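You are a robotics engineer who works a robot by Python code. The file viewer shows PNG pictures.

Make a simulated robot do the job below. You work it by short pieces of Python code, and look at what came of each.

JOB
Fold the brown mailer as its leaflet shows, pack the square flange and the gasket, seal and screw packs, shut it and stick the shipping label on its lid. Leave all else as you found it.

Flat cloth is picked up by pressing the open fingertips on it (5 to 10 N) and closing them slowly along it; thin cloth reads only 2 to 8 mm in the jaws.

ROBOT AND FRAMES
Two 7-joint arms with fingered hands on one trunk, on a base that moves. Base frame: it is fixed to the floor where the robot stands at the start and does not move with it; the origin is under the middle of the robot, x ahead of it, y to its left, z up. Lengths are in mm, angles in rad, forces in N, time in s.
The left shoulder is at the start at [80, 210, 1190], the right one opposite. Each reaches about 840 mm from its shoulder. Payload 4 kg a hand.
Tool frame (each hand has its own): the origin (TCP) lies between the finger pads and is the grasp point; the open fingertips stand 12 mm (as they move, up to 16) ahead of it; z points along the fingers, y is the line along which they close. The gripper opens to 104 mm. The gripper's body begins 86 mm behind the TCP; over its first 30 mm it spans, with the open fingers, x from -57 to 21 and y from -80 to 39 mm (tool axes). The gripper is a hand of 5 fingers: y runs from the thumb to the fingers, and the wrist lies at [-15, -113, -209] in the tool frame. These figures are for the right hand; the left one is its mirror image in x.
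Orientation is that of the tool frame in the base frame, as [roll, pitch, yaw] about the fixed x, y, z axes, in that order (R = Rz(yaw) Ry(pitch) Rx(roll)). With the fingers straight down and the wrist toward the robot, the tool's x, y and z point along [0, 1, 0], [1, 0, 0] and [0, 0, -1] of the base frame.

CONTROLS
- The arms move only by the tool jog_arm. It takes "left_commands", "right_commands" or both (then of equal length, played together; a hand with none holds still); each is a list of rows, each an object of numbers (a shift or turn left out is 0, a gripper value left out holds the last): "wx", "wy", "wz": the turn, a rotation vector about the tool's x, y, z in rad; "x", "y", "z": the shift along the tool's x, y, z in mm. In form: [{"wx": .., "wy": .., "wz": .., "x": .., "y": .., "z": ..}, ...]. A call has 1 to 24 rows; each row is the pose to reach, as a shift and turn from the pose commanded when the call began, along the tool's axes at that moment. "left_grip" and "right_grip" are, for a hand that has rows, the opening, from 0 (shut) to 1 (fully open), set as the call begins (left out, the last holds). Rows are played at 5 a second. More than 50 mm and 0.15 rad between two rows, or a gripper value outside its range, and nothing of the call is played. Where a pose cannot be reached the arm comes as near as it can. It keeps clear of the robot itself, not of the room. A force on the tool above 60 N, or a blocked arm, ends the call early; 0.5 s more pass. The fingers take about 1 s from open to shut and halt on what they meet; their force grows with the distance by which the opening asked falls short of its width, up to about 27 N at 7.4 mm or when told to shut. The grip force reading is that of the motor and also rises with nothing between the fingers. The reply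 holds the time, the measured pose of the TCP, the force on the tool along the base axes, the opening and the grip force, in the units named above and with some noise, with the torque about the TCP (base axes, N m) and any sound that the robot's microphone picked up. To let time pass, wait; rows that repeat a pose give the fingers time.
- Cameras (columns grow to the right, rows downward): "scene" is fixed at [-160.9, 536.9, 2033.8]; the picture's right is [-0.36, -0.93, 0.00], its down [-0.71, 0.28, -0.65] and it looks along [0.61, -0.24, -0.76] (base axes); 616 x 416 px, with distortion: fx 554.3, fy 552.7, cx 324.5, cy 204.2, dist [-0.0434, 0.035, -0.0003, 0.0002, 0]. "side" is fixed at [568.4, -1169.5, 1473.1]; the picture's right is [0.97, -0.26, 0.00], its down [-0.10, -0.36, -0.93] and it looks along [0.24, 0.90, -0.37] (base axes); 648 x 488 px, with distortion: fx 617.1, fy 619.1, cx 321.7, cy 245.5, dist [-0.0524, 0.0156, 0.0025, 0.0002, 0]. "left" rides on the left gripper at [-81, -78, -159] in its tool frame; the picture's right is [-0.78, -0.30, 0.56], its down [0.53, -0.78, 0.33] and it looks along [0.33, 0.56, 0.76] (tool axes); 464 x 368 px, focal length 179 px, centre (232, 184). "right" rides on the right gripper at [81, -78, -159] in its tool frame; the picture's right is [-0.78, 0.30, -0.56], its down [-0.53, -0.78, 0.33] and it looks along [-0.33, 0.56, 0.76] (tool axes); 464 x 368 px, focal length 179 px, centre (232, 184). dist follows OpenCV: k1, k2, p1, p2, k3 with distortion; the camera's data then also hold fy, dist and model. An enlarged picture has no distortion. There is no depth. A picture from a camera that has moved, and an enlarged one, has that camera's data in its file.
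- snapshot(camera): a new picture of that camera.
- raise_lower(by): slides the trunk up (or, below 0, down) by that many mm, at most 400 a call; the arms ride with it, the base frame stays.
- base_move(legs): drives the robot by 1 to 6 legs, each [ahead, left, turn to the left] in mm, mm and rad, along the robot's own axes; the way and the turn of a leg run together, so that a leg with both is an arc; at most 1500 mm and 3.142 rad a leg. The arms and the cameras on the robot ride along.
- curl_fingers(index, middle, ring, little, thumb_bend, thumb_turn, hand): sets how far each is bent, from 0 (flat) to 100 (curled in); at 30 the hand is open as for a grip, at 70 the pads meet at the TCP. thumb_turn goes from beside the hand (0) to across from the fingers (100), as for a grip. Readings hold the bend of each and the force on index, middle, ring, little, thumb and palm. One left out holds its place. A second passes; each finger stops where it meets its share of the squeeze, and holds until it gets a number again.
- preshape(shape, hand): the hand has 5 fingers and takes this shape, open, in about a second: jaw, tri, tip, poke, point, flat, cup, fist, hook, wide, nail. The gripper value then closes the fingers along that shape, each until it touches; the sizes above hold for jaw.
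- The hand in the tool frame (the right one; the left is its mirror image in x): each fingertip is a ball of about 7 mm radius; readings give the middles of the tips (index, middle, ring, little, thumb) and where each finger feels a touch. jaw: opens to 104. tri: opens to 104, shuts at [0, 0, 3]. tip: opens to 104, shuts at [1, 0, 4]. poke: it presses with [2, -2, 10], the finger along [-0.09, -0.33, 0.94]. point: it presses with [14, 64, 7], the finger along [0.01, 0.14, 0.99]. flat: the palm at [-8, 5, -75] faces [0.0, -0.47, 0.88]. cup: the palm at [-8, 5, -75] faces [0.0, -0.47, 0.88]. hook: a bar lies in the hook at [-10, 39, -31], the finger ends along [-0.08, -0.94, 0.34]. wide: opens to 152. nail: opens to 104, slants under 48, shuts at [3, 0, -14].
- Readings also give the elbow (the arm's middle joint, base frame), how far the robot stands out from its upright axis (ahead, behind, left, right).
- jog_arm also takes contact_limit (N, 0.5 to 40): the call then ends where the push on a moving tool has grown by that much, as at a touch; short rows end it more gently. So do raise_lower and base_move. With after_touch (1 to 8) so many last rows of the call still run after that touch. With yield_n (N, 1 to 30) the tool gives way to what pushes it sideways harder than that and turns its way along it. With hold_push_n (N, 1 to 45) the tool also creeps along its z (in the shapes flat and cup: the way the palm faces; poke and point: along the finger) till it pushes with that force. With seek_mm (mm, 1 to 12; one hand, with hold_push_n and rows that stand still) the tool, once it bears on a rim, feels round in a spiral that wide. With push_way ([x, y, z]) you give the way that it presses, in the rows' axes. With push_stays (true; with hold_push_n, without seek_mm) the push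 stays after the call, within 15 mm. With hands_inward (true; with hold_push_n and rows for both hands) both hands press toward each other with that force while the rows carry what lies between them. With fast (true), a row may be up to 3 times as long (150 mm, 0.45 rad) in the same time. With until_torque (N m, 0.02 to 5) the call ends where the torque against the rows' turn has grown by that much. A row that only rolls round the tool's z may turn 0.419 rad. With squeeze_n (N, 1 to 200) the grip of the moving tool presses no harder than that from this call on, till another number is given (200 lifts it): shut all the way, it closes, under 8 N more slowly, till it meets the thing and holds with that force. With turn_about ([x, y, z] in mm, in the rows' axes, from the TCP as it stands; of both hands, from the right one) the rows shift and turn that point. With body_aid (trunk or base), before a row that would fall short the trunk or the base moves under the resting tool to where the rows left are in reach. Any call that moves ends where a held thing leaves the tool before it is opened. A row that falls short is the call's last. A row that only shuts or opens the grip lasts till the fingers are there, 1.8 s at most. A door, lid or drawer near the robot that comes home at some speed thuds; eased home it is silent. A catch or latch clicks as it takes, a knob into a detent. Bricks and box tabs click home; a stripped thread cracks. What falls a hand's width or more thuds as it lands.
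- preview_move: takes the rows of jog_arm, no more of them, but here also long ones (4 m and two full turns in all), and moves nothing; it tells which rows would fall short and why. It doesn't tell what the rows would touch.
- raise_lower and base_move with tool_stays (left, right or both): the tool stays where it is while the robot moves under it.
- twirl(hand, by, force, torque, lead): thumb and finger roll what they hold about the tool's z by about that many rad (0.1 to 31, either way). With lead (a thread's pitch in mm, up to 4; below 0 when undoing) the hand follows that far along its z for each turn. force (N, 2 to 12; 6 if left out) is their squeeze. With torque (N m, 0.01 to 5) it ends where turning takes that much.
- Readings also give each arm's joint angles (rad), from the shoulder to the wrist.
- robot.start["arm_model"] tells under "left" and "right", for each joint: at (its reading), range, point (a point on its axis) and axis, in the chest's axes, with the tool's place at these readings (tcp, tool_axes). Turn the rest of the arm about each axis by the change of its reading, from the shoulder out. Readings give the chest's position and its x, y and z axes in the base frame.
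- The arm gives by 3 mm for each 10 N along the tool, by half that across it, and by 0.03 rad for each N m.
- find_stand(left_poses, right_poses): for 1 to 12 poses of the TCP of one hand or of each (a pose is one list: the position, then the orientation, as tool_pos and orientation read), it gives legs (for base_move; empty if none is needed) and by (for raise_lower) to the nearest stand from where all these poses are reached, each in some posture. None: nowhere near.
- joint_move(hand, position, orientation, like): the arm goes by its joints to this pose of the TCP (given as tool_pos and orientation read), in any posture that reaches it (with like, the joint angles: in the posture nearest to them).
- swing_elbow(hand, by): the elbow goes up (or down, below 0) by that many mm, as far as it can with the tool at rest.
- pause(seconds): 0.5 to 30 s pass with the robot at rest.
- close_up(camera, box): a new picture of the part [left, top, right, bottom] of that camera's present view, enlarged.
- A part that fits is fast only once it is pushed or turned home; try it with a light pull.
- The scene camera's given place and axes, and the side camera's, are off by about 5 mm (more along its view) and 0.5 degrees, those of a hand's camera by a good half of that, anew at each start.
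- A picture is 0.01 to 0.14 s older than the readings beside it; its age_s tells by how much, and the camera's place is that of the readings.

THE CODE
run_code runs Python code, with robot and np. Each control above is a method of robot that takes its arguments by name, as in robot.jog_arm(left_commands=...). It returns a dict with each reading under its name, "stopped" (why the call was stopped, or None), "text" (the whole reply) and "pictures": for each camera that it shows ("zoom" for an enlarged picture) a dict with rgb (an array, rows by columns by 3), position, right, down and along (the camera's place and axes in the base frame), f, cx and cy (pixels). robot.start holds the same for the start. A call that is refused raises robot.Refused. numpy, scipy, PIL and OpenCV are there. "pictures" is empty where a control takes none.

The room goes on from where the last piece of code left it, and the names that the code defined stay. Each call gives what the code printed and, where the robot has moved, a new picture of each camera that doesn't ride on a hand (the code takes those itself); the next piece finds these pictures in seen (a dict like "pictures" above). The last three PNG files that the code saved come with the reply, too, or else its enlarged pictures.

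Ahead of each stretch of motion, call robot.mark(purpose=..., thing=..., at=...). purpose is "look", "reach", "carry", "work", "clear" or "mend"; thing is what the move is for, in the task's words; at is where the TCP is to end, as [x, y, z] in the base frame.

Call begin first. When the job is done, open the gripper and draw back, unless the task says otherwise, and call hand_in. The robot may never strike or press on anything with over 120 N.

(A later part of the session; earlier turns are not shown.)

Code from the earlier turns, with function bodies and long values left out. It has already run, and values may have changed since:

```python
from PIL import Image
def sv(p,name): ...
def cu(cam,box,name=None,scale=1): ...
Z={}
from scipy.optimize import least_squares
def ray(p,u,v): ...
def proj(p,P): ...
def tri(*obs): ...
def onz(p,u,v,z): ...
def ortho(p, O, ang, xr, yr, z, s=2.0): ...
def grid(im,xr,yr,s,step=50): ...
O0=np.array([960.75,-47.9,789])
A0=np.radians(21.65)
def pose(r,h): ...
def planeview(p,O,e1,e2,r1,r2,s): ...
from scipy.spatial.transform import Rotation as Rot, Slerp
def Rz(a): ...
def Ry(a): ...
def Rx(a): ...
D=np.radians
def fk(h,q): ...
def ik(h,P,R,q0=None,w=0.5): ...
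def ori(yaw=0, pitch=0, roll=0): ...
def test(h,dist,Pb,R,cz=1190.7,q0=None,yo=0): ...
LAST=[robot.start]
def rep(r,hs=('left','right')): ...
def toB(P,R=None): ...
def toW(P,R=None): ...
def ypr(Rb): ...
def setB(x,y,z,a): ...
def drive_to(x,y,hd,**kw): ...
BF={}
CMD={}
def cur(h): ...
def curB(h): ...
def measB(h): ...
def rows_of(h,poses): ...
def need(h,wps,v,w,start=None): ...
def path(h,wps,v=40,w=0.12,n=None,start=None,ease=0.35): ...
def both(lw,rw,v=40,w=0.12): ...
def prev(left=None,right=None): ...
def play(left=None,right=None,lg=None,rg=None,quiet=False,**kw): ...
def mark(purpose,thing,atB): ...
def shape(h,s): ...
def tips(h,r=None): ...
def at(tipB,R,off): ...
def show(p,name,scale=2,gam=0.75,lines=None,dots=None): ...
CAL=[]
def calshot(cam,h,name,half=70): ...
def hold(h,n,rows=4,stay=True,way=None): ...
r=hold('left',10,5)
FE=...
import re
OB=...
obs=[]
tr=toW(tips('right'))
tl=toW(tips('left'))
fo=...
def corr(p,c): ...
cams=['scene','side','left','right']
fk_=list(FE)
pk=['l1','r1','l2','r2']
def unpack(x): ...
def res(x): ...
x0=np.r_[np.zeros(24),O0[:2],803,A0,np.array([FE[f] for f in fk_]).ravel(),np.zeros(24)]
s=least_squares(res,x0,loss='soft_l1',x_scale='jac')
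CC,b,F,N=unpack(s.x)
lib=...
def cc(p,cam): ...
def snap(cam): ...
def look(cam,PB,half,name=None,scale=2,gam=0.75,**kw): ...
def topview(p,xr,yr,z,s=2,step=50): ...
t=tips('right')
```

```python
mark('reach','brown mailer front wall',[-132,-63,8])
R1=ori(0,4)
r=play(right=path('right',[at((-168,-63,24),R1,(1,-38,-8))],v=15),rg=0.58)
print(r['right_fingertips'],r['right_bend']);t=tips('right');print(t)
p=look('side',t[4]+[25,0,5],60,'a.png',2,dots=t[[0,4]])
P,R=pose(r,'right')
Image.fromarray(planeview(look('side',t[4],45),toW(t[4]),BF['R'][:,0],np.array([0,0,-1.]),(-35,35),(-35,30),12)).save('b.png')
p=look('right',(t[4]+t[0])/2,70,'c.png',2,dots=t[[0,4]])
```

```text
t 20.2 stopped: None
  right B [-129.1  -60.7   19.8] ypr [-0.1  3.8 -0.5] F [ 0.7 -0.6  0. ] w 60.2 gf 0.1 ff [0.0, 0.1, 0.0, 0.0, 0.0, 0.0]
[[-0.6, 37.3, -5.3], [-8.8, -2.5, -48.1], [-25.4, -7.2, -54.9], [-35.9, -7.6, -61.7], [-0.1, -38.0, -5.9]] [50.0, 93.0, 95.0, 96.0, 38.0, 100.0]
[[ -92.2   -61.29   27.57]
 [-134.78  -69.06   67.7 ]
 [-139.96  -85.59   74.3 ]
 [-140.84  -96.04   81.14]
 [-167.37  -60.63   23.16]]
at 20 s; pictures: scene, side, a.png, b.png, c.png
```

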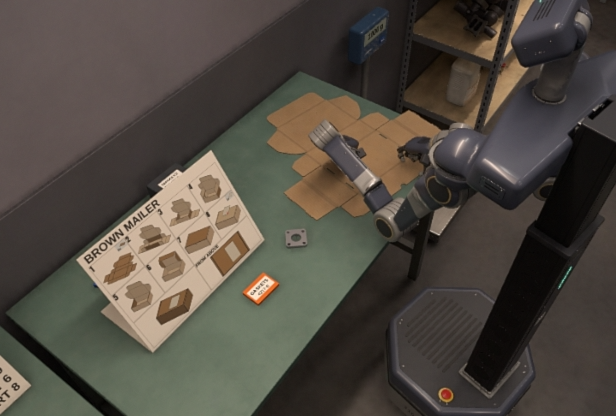

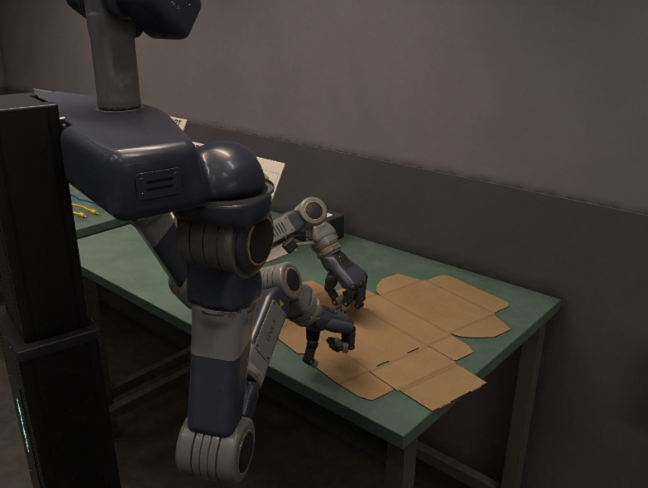

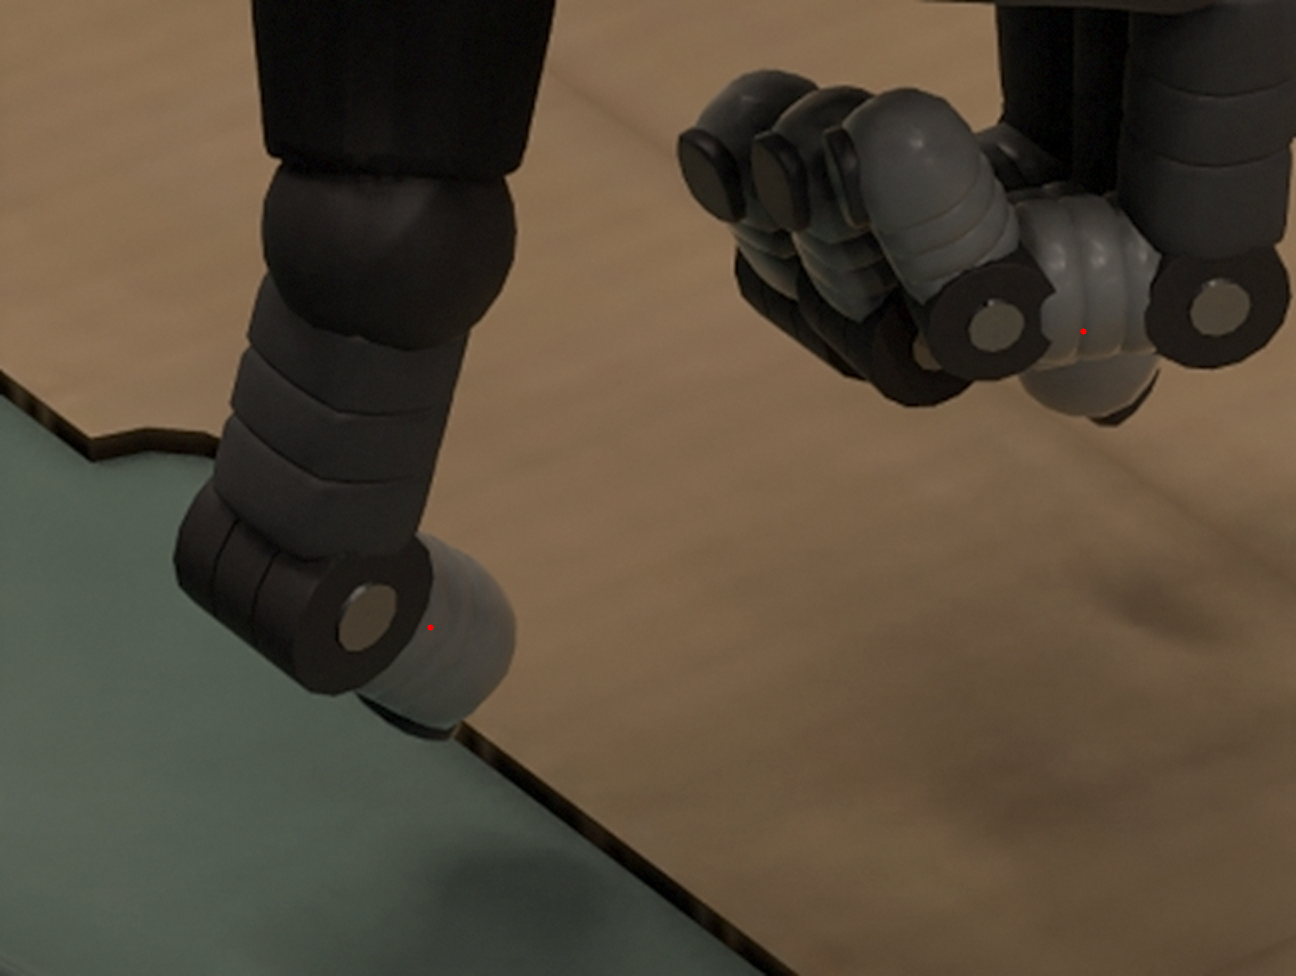

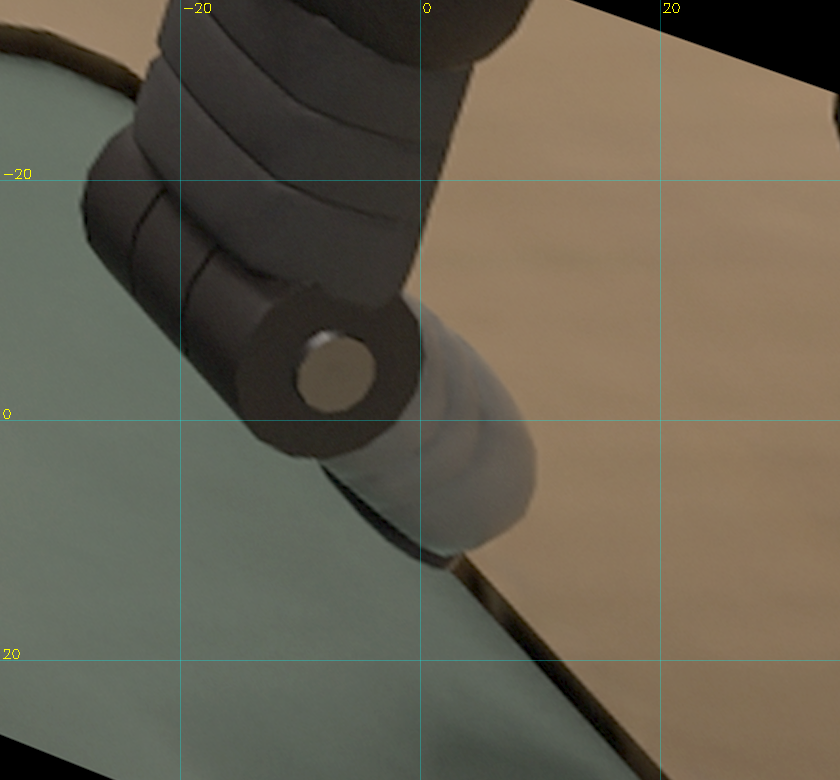

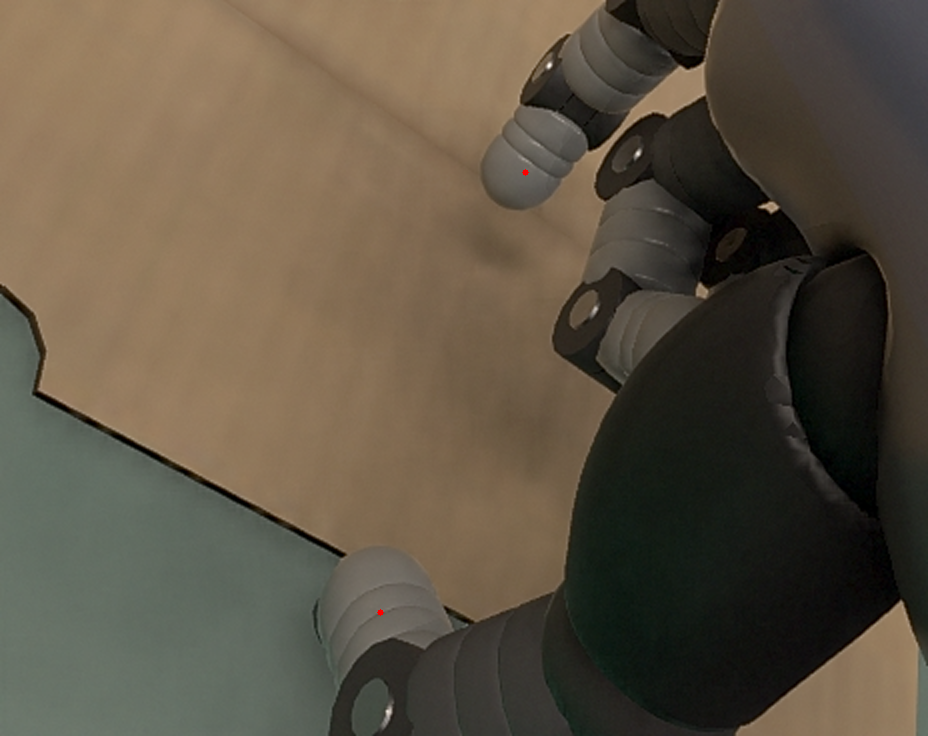

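```python
TH=np.array([0,-38,-6.])
R1=ori(0,14)
r=play(right=path('right',[at((-165,-61,14),R1,TH)],n=3),quiet=True)
r=play(right=path('right',[at((-164,-61,5),R1,TH)],v=2,ease=0),contact_limit=2.5)
print(tips('right')[4],r.get('right_touch'))
r=hold('right',3,3,stay=False)
print(tips('right')[4],r.get('right_touch'),r['right_fingertips'][4])
t=tips('right')
p=look('side',t[4],40,'a.png',2,dots=t[[4]])
p=look('right',t[4],40,'b.png',2,dots=t[[4]])
```

```text
off right 5.1 0.005
t 22.7 stopped: stopped in row 5 (right hand): the force on the tool changed by as much as was asked; the commanded pose now lies on the row's line, as far along as the tool got
  right B [-126.5  -59.4   13.1] ypr [ 0.  14.  -0.3] F [-0.4 -0.6  1.8] w 60.2 gf 0.1 ff [0.0, 0.1, 0.0, 0.0, 1.1, 0.1]
[-164.83  -59.49    9.66] [None, None, None, None, [-4.5, -36.6, 4.1]]
t 23.7 stopped: None
  right B [-126.5  -59.1   12.7] ypr [ 0.1 13.8 -0.2] F [-0.7 -0.2  4.9] w 60.1 gf 0.1 ff [0.1, 0.0, 0.0, 0.0, 4.5, 0.0]
[-164.82  -59.25    9.38] [None, None, None, None, [-3.5, -37.6, 4.3]] [-0.1, -38.0, -5.9]
at 24 s; pictures: scene, side, a.png, b.png
```

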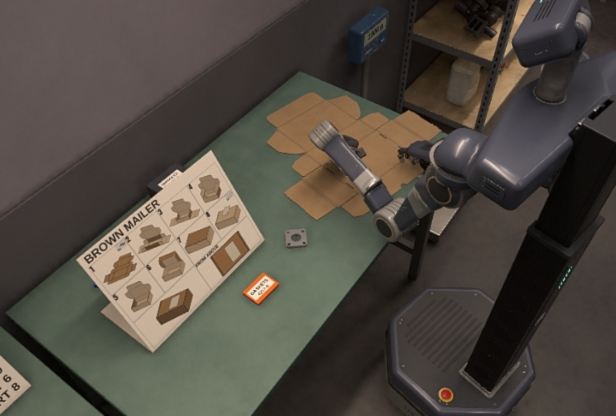

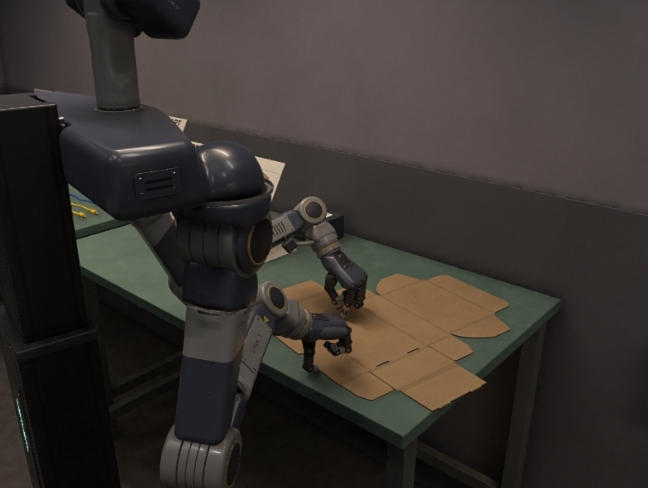

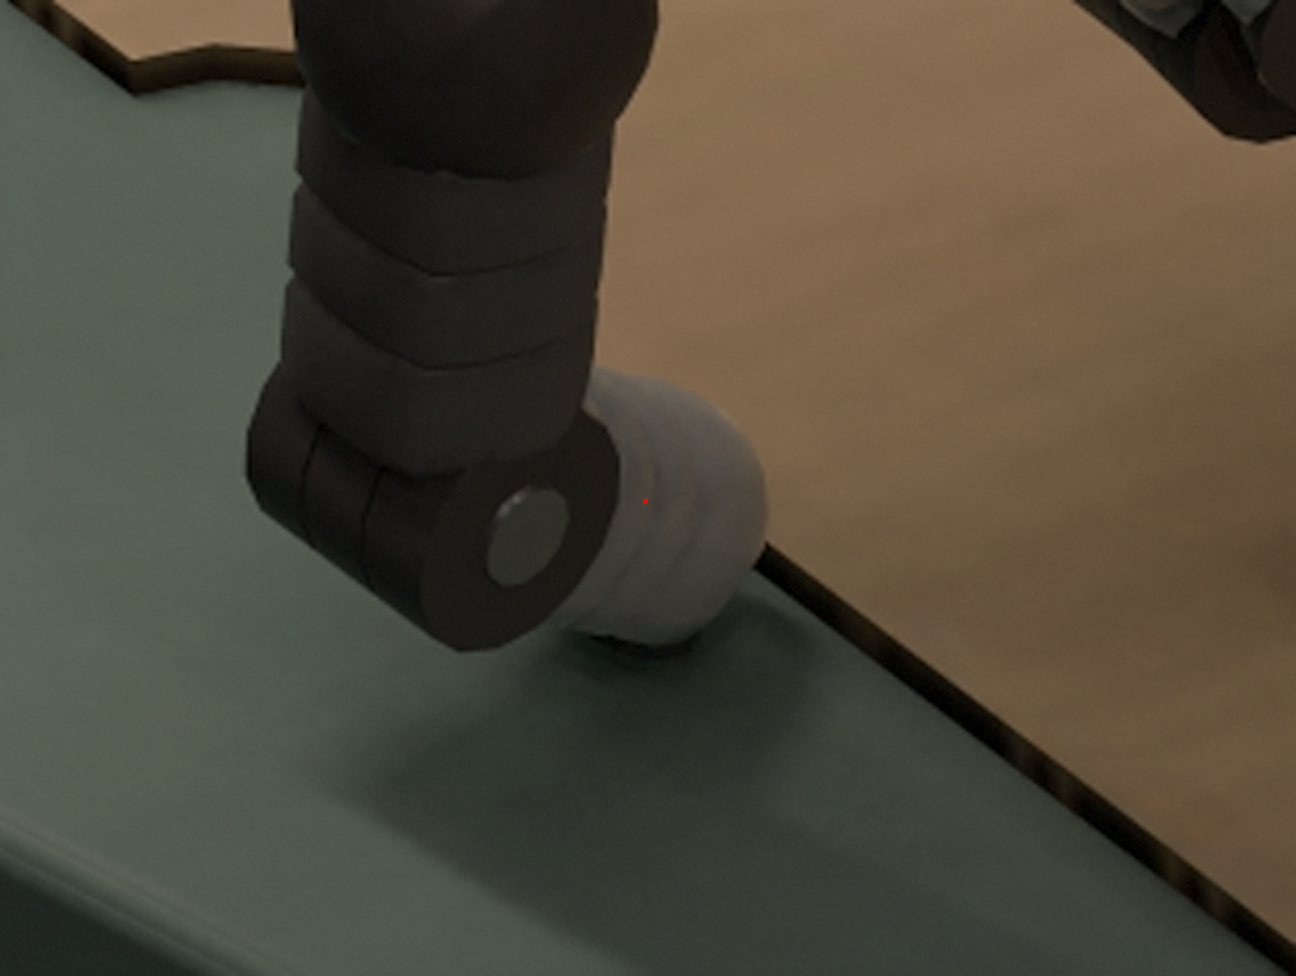

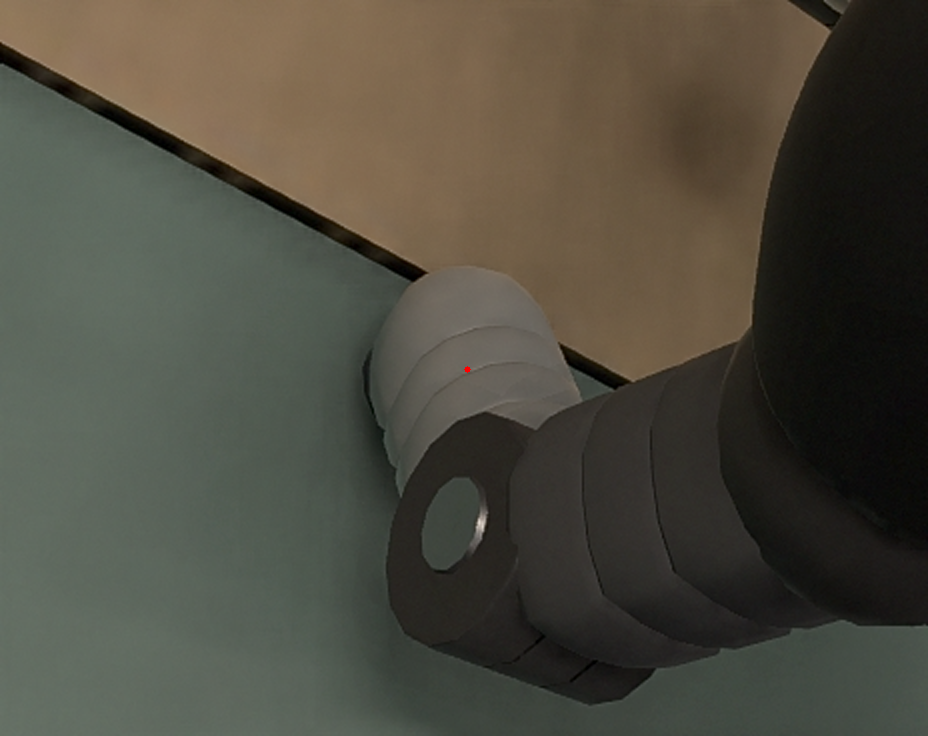

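```python
mark('work','brown mailer front wall',[-30,-60,70])
def slide(h,dB,n,push=3,way=(0,0,-1.)):
    P,R=pose(LAST[0],h);d=R.T@(BF['R']@np.array(dB,float));w=R.T@(BF['R']@np.array(way,float))
    rows=[dict(x=float(d[0]*k/n),y=float(d[1]*k/n),z=float(d[2]*k/n)) for k in range(1,n+1)]
    r=robot.jog_arm(**{h+'_commands':rows},hold_push_n=push,push_way=[float(x) for x in w]);CMD[h]=None;rep(r);return r
r=slide('right',[8,0,0],5,2.5)
print(tips('right')[4],r.get('right_touch'),r['right_fingertips'][4])
t=tips('right')
p=look('side',t[4],40,'a.png',2,dots=t[[4]])
p=look('right',t[4],40,'b.png',2,dots=t[[4]])
```

```text
t 25.2 stopped: None
  left B [14.  73.2 13.8] ypr [-75.    0.2   0.1] F [ 0.8 -1.1  8.5] w 0.0 gf 0.1 ff [8.6, 0.0, 0.0, 0.0, 0.0, 0.0]
  right B [-119.7  -59.5   13. ] ypr [ 0.1 13.7 -0.1] F [-3.5 -0.5  4.6] w 60.2 gf 0.1 ff [0.0, 0.0, 0.0, 0.1, 5.4, 0.1]
[-159.15  -59.12    9.33] [None, None, None, None, [-1.9, -38.3, 3.4]] [0.4, -39.2, -5.8]
at 25 s; pictures: scene, side, a.png, b.png
```

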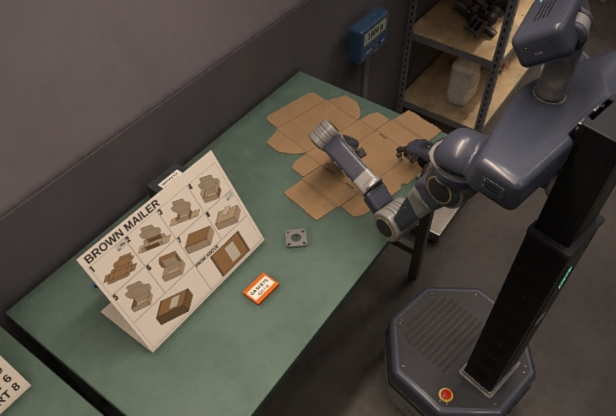

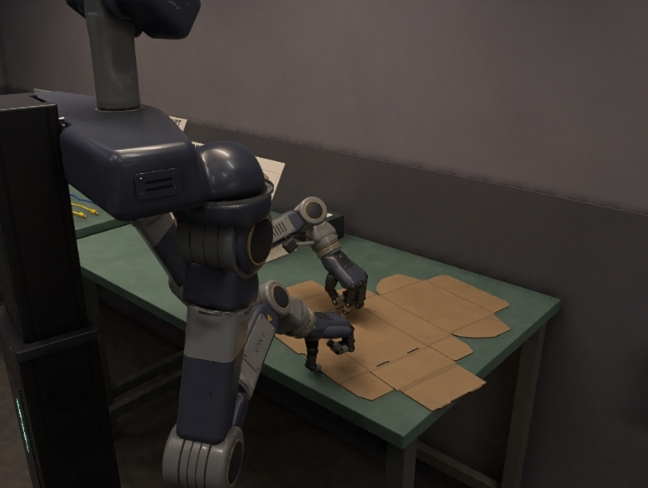

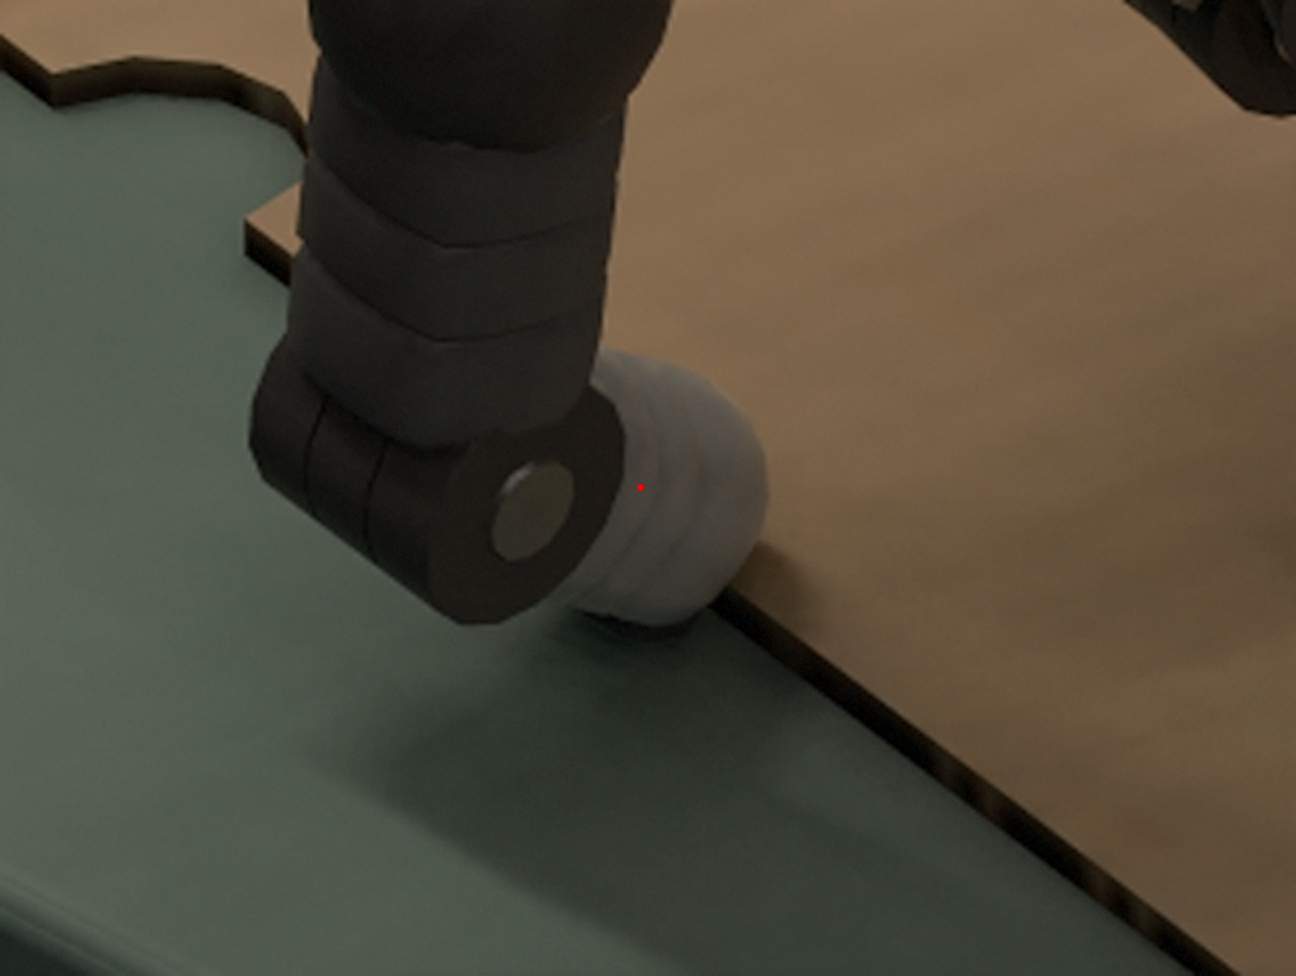

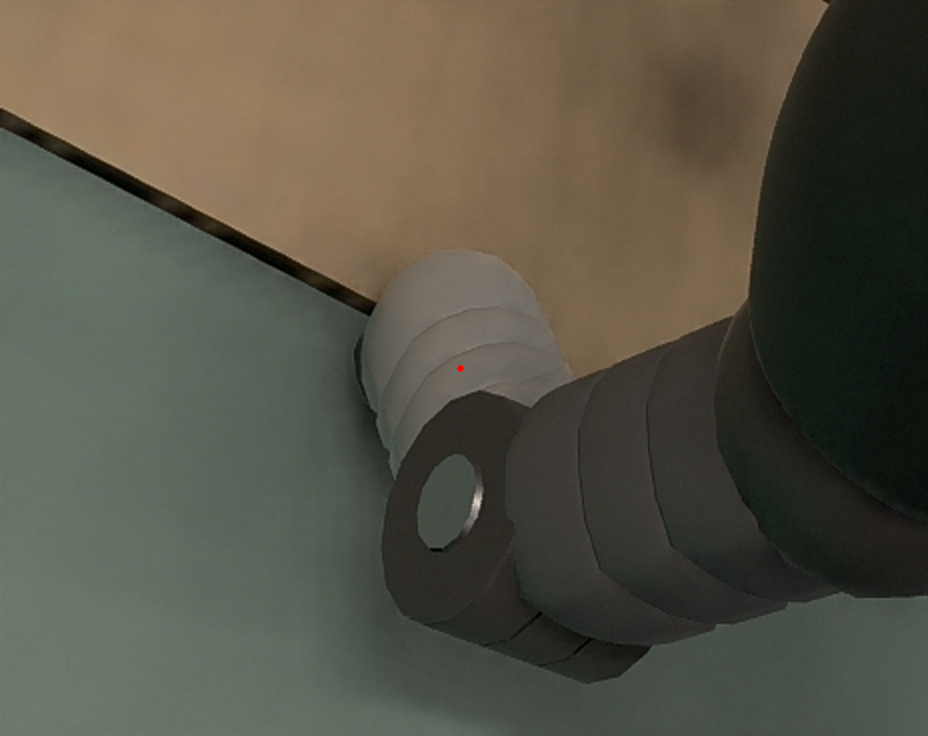

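```python
r=slide('right',[2.5,0,0],2,2.0)
print(tips('right')[4],r.get('right_touch'),r['right_fingertips'][4])
P,R=measB('right')
r=play(right=[(P+[0.7,0,1.5],R),(P+[1.2,0,4],R),(P+[1.8,0,7],R),(P+[2.3,0,10],R)])
print(tips('right')[4],r.get('right_touch'),r['right_fingertips'][4])
t=tips('right')
p=look('side',t[4],60,'a.png',2,dots=t[[4]])
p=look('right',t[4],60,'b.png',2,dots=t[[4]])
```

```text
t 25.9 stopped: None
  left B [14.5 73.6 11.7] ypr [-74.9   0.3   0.3] F [ 2.4 -1.   8.9] w 0.0 gf 0.1 ff [8.9, 0.1, 0.0, 0.0, 0.1, 0.1]
  right B [-118.4  -59.8   12.8] ypr [ 0.3 13.5 -0.1] F [-5.1 -0.9  4.4] w 60.7 gf 0.0 ff [0.0, 0.0, 0.0, 0.0, 7.2, 0.0]
[-157.26  -59.57    8.41] [None, None, None, None, [-0.7, -38.2, 2.4]] [0.4, -38.8, -4.8]
t 27.2 stopped: None
  right B [-112.6  -59.6   22.1] ypr [ 0.2 13.9 -0.1] F [-0.3 -0.2  0.3] w 60.1 gf 0.0 ff [0.0, 0.1, 0.0, 0.0, 0.0, 0.0]
[-149.56  -59.41   18.94] None [0.3, -36.6, -5.8]
at 27 s; pictures: scene, side, a.png, b.png
```

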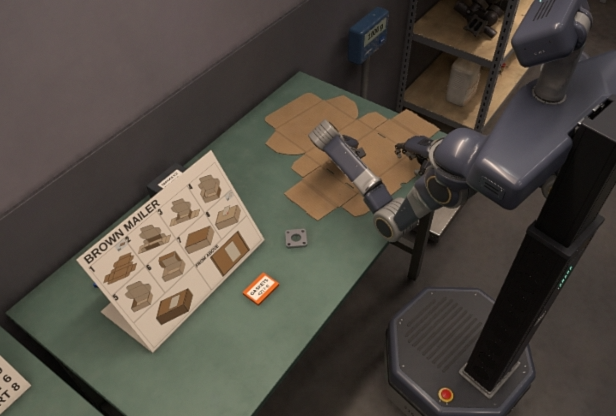

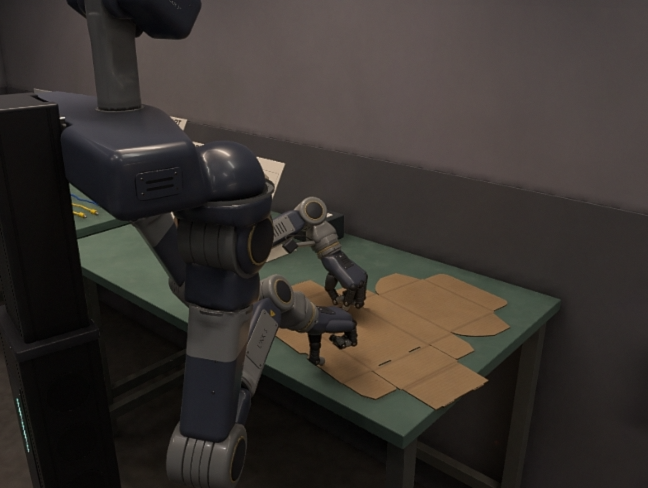

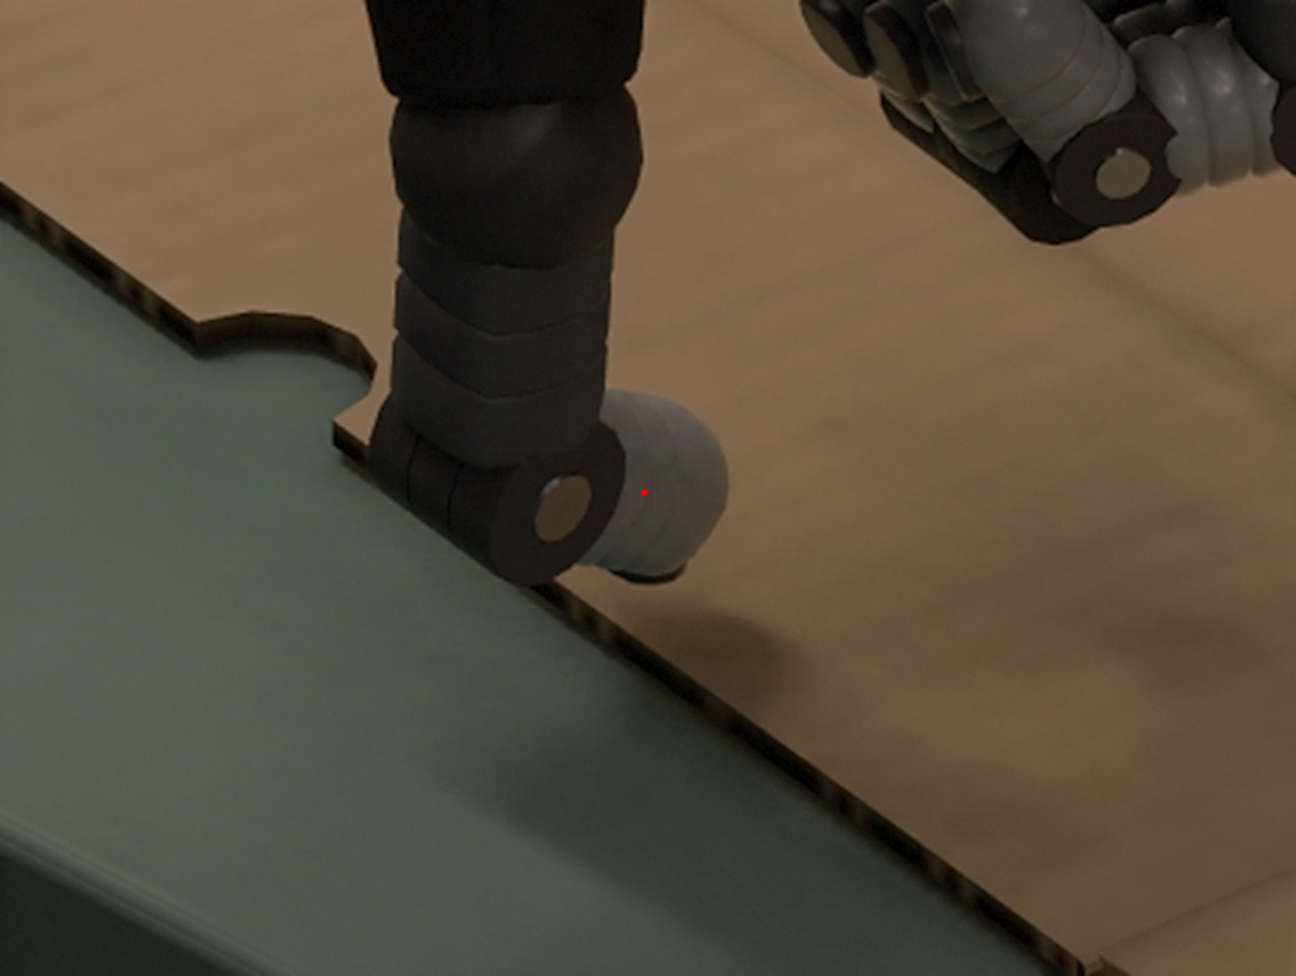

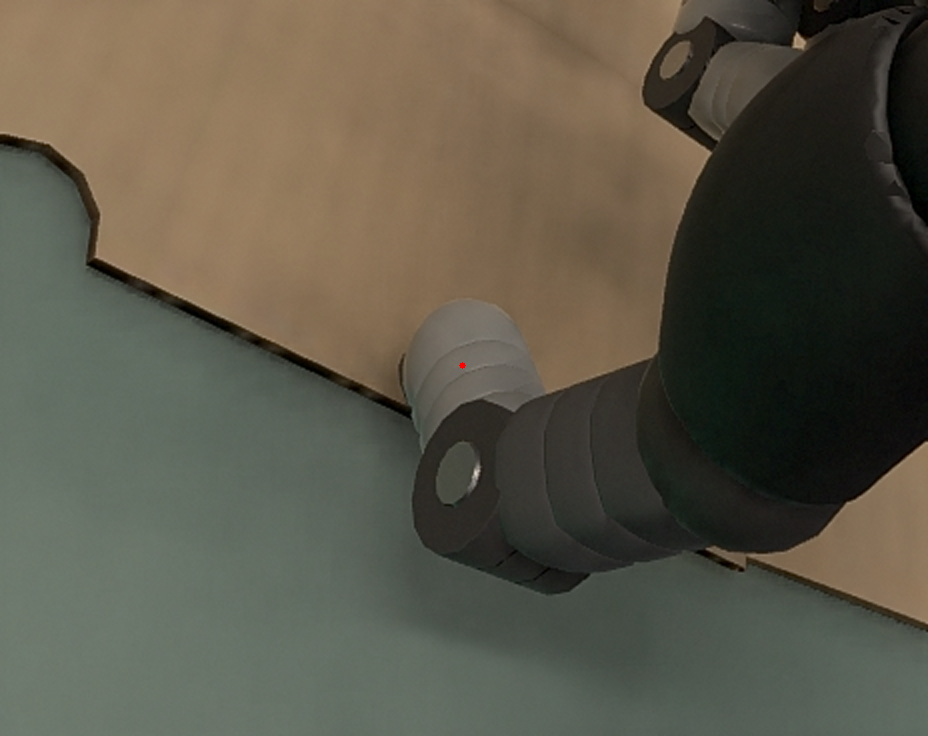

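```python
ps=look('scene',[60,0,0],330,'a.png',2)
pd=look('side',[60,0,0],330,'b.png',2)
p=look('side',[-140,-150,0],70,'c.png',2)
```

```text
at 27 s; pictures: a.png, b.png, c.png
```

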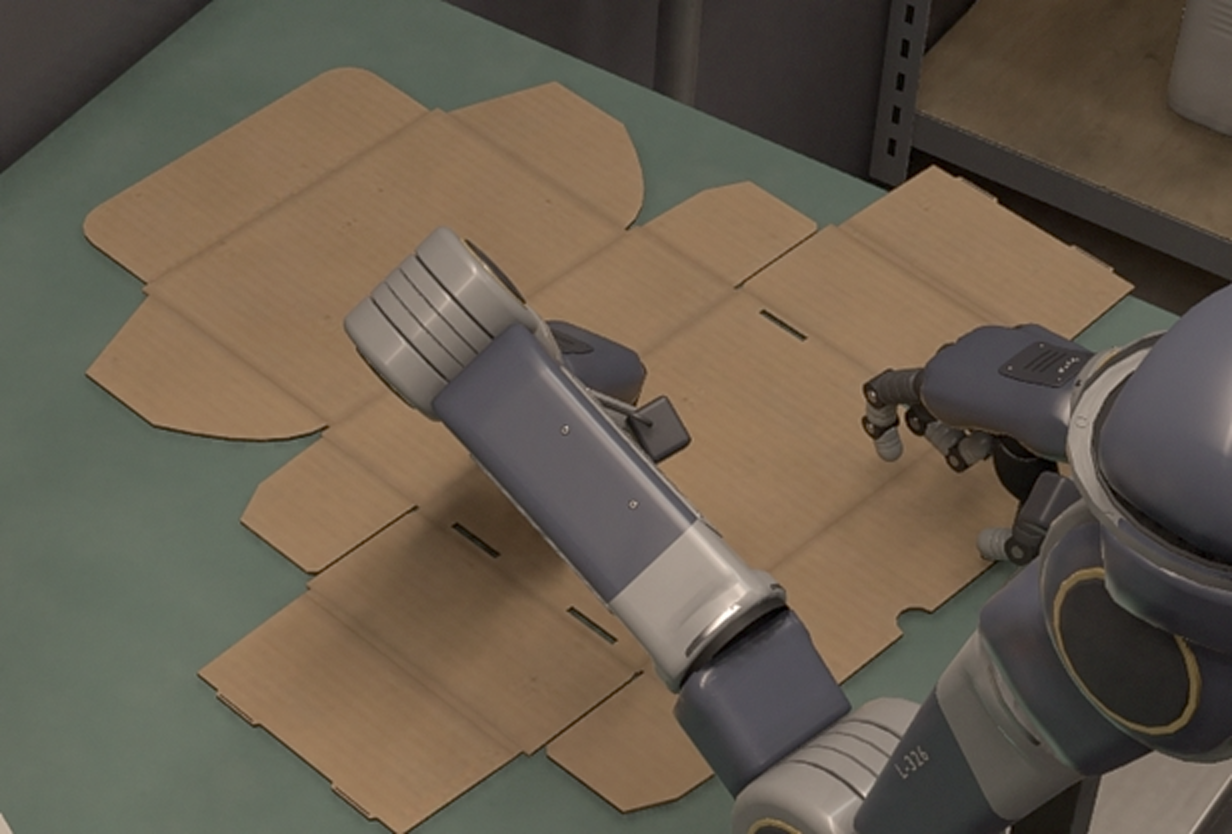

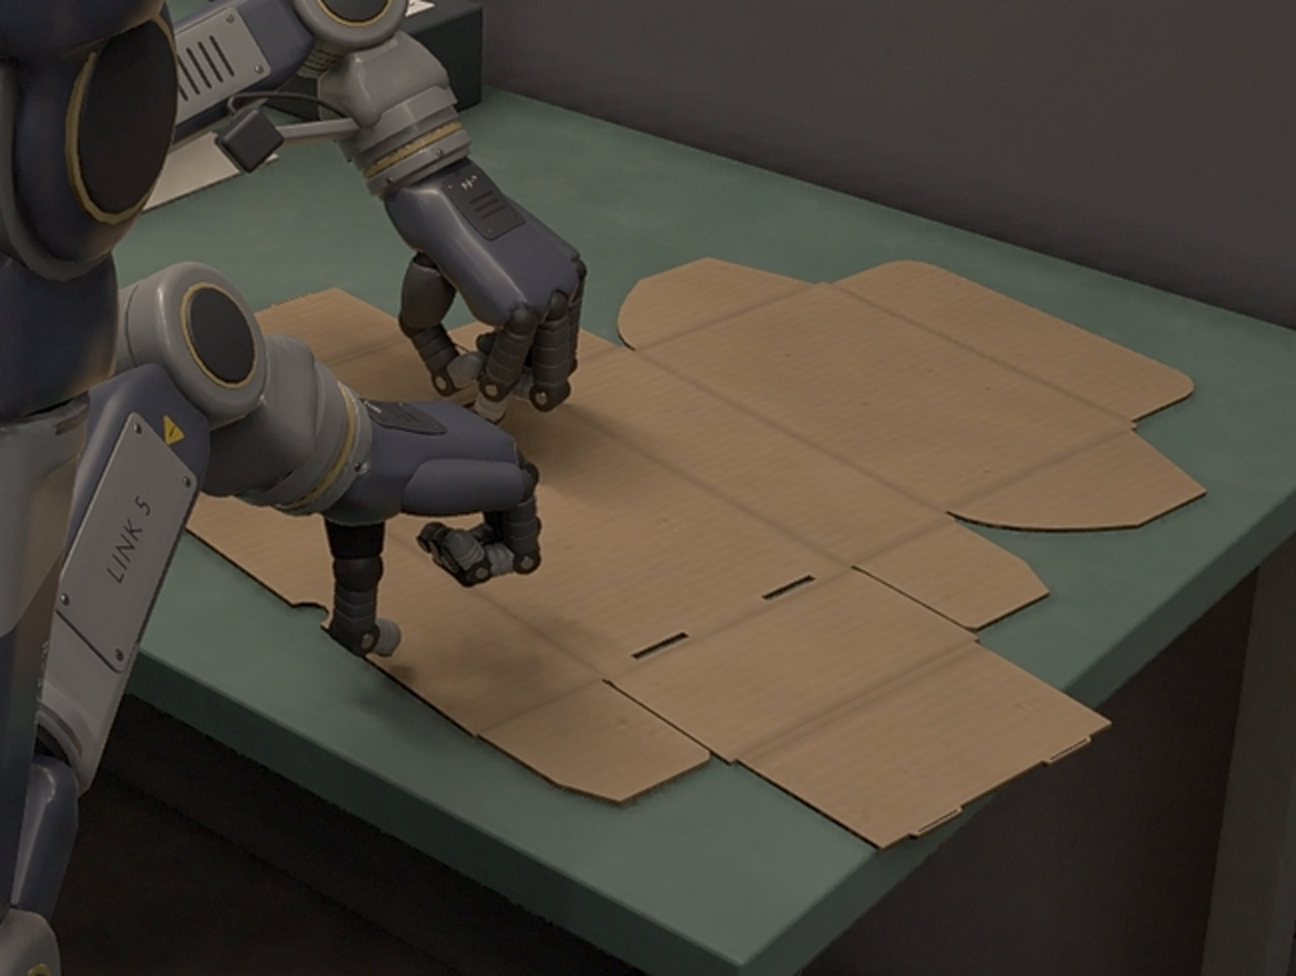

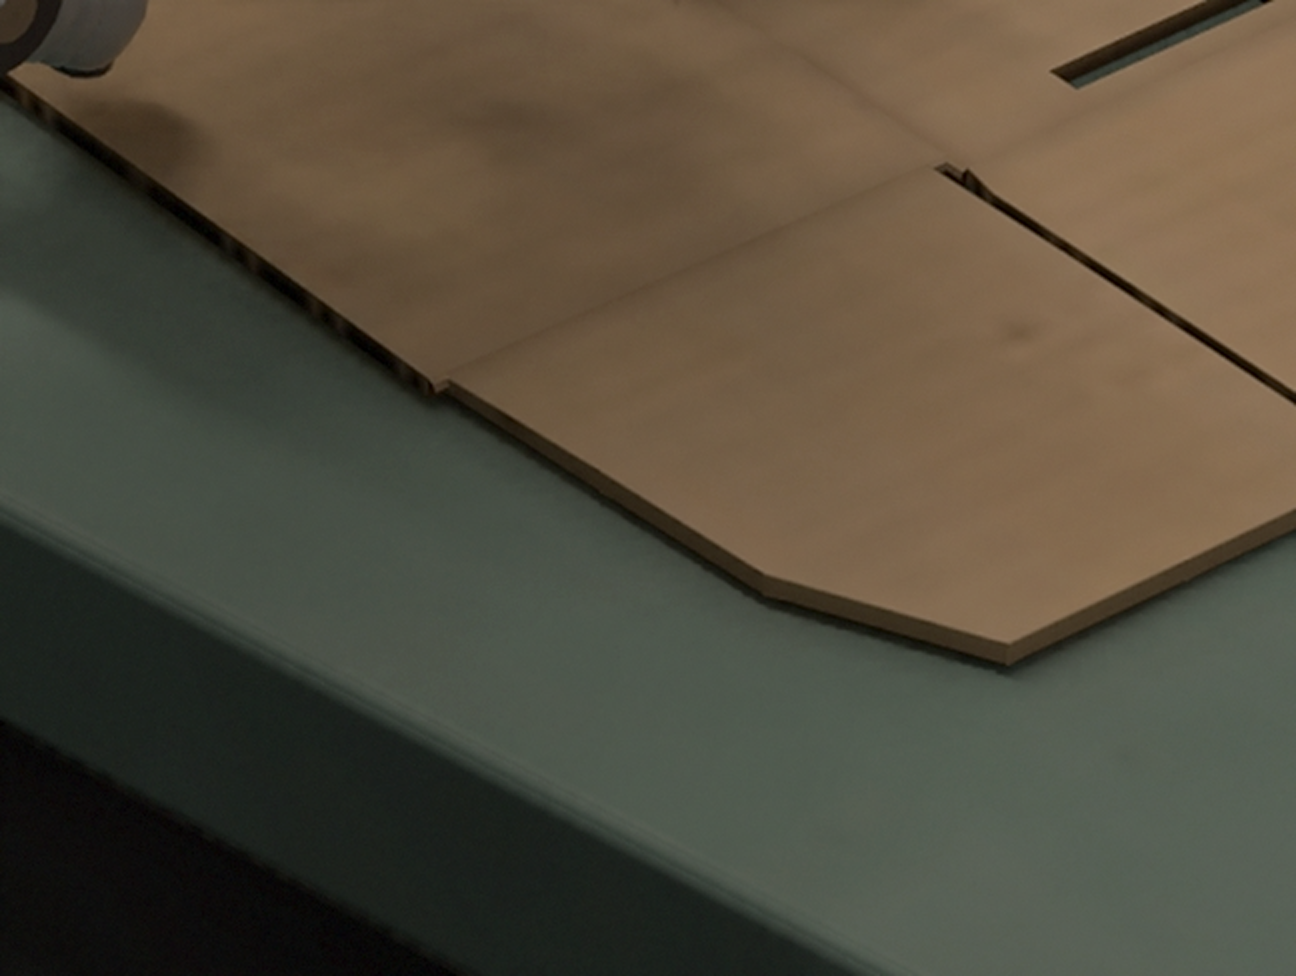

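```python
lib=r'''
TC=2.6
def hinge(p,ax,a):
    T=np.eye(4);R=Rot.from_rotvec(np.array(ax,float)*D(a)).as_matrix();p=np.array([p[0],p[1],TC/2]);T[:3,:3]=R;T[:3,3]=p-R@p;return T
ANG={k:0. for k in 'f b l t efL efR ebL ebR sL sR iL iR wL wR'.split()}
def panelT(A):
    T={'base':np.eye(4)}
    T['f']=hinge((-79,0),(0,1,0),A['f']);T['b']=hinge((79,0),(0,-1,0),A['b'])
    T['l']=T['b']@hinge((156,0),(0,-1,0),A['l']);T['t']=T['l']@hinge((310.5,0),(0,-1,0),A['t'])
    for s,g in (('L',1),('R',-1)):
        T['ef'+s]=T['f']@hinge((0,122*g),(g,0,0),A['ef'+s]);T['eb'+s]=T['b']@hinge((0,122*g),(g,0,0),A['eb'+s])
        T['s'+s]=hinge((0,125*g),(g,0,0),A['s'+s])
        T['i'+s]=T['s'+s]@hinge((0,202*g),(g,0,0),A['i'+s]/2)@hinge((0,208*g),(g,0,0),A['i'+s]/2)
        T['w'+s]=T['l']@hinge((0,113*g),(g,0,0),A['w'+s])
    return T
OUT={'base':[(-79,125),(79,125),(79,-125),(-79,-125)],'f':[(-79,123),(-155.4,123),(-155.4,11),(-146,0),(-155.4,-11),(-155.4,-123),(-79,-123)],
'b':[(79,123),(156,123),(156,-123),(79,-123)],'l':[(156,114.5),(311,114.5),(311,-114.5),(156,-114.5)],
't':[(310.5,109.5),(362,109.5),(376,103.5),(382,90),(382,-90),(376,-103.5),(362,-109.5),(310.5,-109.5)]}
for s,g in (('L',1),('R',-1)):
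    OUT['ef'+s]=[(x,y*g) for x,y in [(-82,122),(-82,192),(-86,196.5),(-138,196.5),(-150,172),(-153.6,122)]]
    OUT['eb'+s]=[(-x,y) for x,y in OUT['ef'+s]]
    OUT['s'+s]=[(x,y*g) for x,y in [(-80,125),(-80,202.5),(80,202.5),(80,125)]]
    OUT['i'+s]=[(x,y*g) for x,y in [(-77,208),(-73,283.6),(73,283.6),(77,208)]]
    OUT['w'+s]=[(x,y*g) for x,y in [(158,113),(161,128),(173,146),(195,165),(224,181.6),(279.5,181.6),(304,114)]]
def bp(panel,x,y,A=None,z=TC):
    return (panelT(A or ANG)[panel]@np.array([x,y,z,1.]))[:3]
def outlines(A=None,z=TC):
    T=panelT(A or ANG);return [[(T[k]@np.array([x,y,z,1.]))[:3] for x,y in o] for k,o in OUT.items()]
def fitbox(ob,free=(),posefree=True,apply=True):
    # ob: (picture, scale, panel, x, y, z, u, v)
    def f(x):
        A=dict(ANG);A.update({k:x[3+i] for i,k in enumerate(free)});T=panelT(A);out=[]
        for p,s,pan,X,Y,Zz,u,v in ob:
            q=Rz(x[2])@(T[pan]@np.array([X,Y,Zz,1.]))[:3]+[x[0],x[1],0];P=toW(q);d=(P-p['position'])@p['along']
            out+=list((proj(p,P)[0]-np.array([u,v])/s)*d/p['f'])
        w=0.01 if posefree else 100
        return np.r_[out,w*x[0],w*x[1],w*100*x[2]]
    s=least_squares(f,np.r_[0,0,0,[ANG[k] for k in free]],loss='soft_l1');x=s.x
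    print('shift',x[:2],'turn %.2f'%np.degrees(x[2]),{k:round(x[3+i],1) for i,k in enumerate(free)},'res',np.linalg.norm(f(x)[:-3].reshape(-1,2),axis=1).round(1))
    if apply:
        O=toW([x[0],x[1],0]);setB(O[0],O[1],800.,BF['a']+x[2]);ANG.update({k:x[3+i] for i,k in enumerate(free)})
    return x
'''
exec(lib); open('lib5.py','w').write(lib)
ob=[(ps,2,'base',-41.8,119.2,TC,592,625),(ps,2,'base',41.8,119.2,TC,476,540),(ps,2,'base',41.8,-119.2,TC,783,325),(ps,2,'wL',279.5,181.6,TC,86,373),(ps,2,'wR',279.5,-181.6,TC,556,82),(ps,2,'iR',73,-283.6,TC,934,165),(ps,2,'iL',73,283.6,TC,197,673),
(pd,2,'base',-41.8,-119.2,TC,660,645),(pd,2,'base',41.8,-119.2,TC,788,587),(pd,2,'wR',279.5,-181.6,TC,1206,492),(pd,2,'iR',-73,-283.6,TC,882,846),(pd,2,'iR',73,-283.6,TC,1111,722),(pd,2,'wL',279.5,181.6,TC,709,258),(pd,2,'f',-155.4,-123,TC,475,736),(pd,2,'efR',-138,-196.5,TC,621,799)]
fitbox(ob,['f'])
show(pd,'a.png',2,lines=outlines())
print(tips('left')[0],tips('right')[4])
```

```text
shift [3.31 0.38] turn 1.11 {'f': np.float64(1.0)} res [0.5 0.5 0.3 0.2 0.7 0.7 0.4 0.7 0.9 1.  0.5 0.2 0.3 0.7 1.3]
[10.95 73.89  9.98] [-153.99  -56.81   18.94]
at 27 s; pictures: a.png
```

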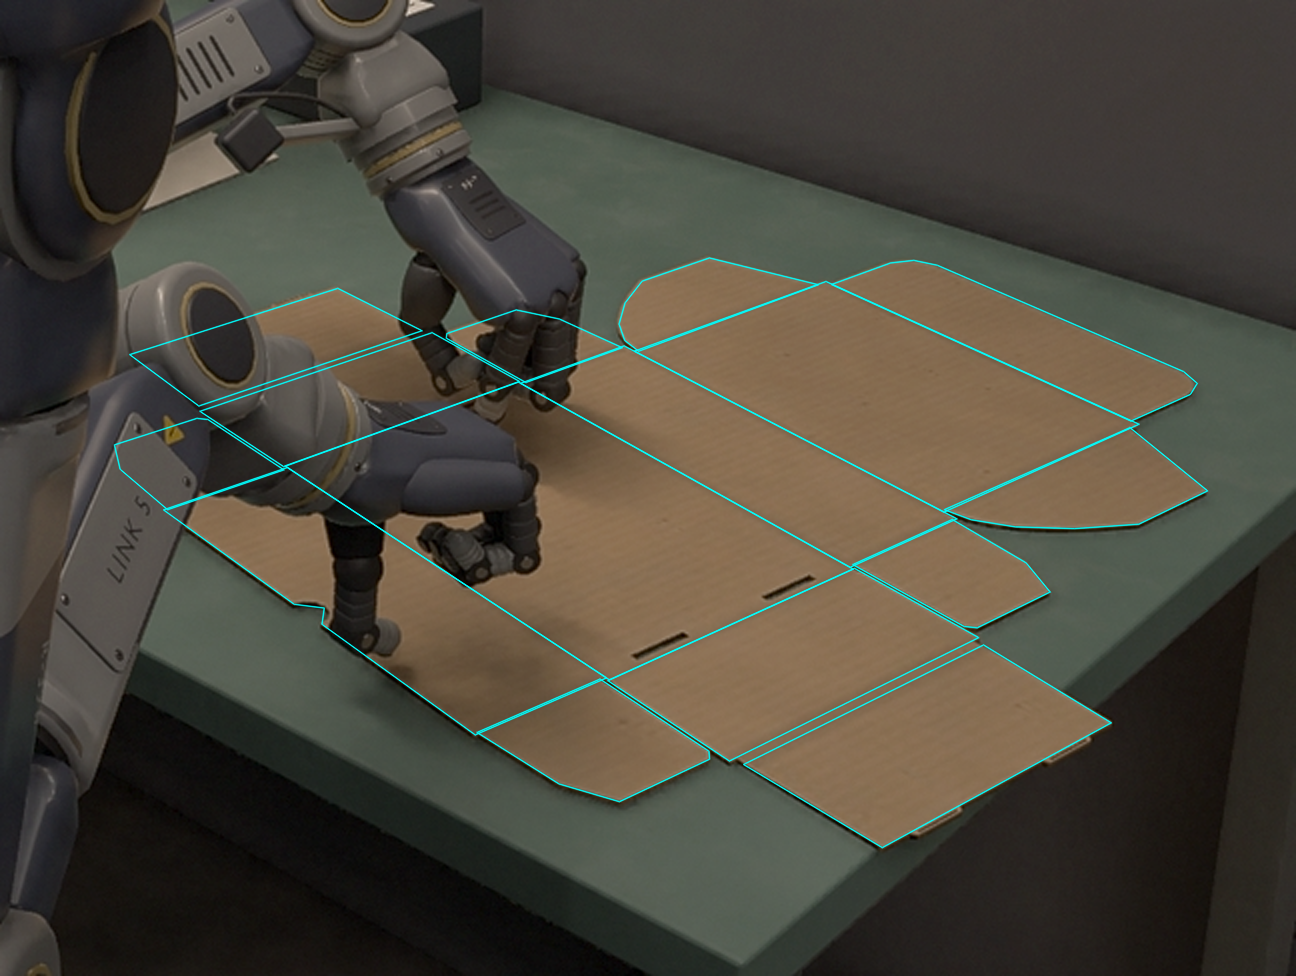

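```python
sc=cc(robot.start['pictures']['scene'],'scene');sd=cc(robot.start['pictures']['side'],'side')
p=cu('scene',[340,0,616,300],'a.png',2);Z['room']=cc(p,'scene')
d1=cc(Z['d1'],'side');s1=cc(Z['s1'],'scene')
print('FR corner',toB(onz(d1,733/2,945/2,800)),toB(onz(sc,464,141,800)))
print('BR corner',toB(onz(sd,560,299,800)),toB(onz(sc,299,71.5,800)))
print('front edge',toB(onz(d1,0,565/2,800)),toB(onz(s1,893/2,833/2,800)),toB(onz(sc,253,415,800)),toB(onz(sd,48,246,800)))
print('right edge',toB(onz(d1,1295/2,468/2,800)),toB(onz(s1,418/2,0,800)))
print('BL',toB(onz(sc,7,313,800)))
p=cu('side',[300,380,480,488],'b.png',1.5)
```

```text
FR corner [-167.58 -297.93    0.  ] [-162.3 -297.6    0. ]
BR corner [ 496.37 -168.02    0.  ] [ 496.85 -166.16    0.  ]
front edge [-240.91   68.27    0.  ] [-254.49  116.72    0.  ] [-376.37  773.61    0.  ] [-399.98  952.69    0.  ]
right edge [ 266.89 -216.89    0.  ] [ 404.04 -188.51    0.  ]
BL [ 257.22 1059.74    0.  ]
at 27 s; pictures: a.png, b.png
```

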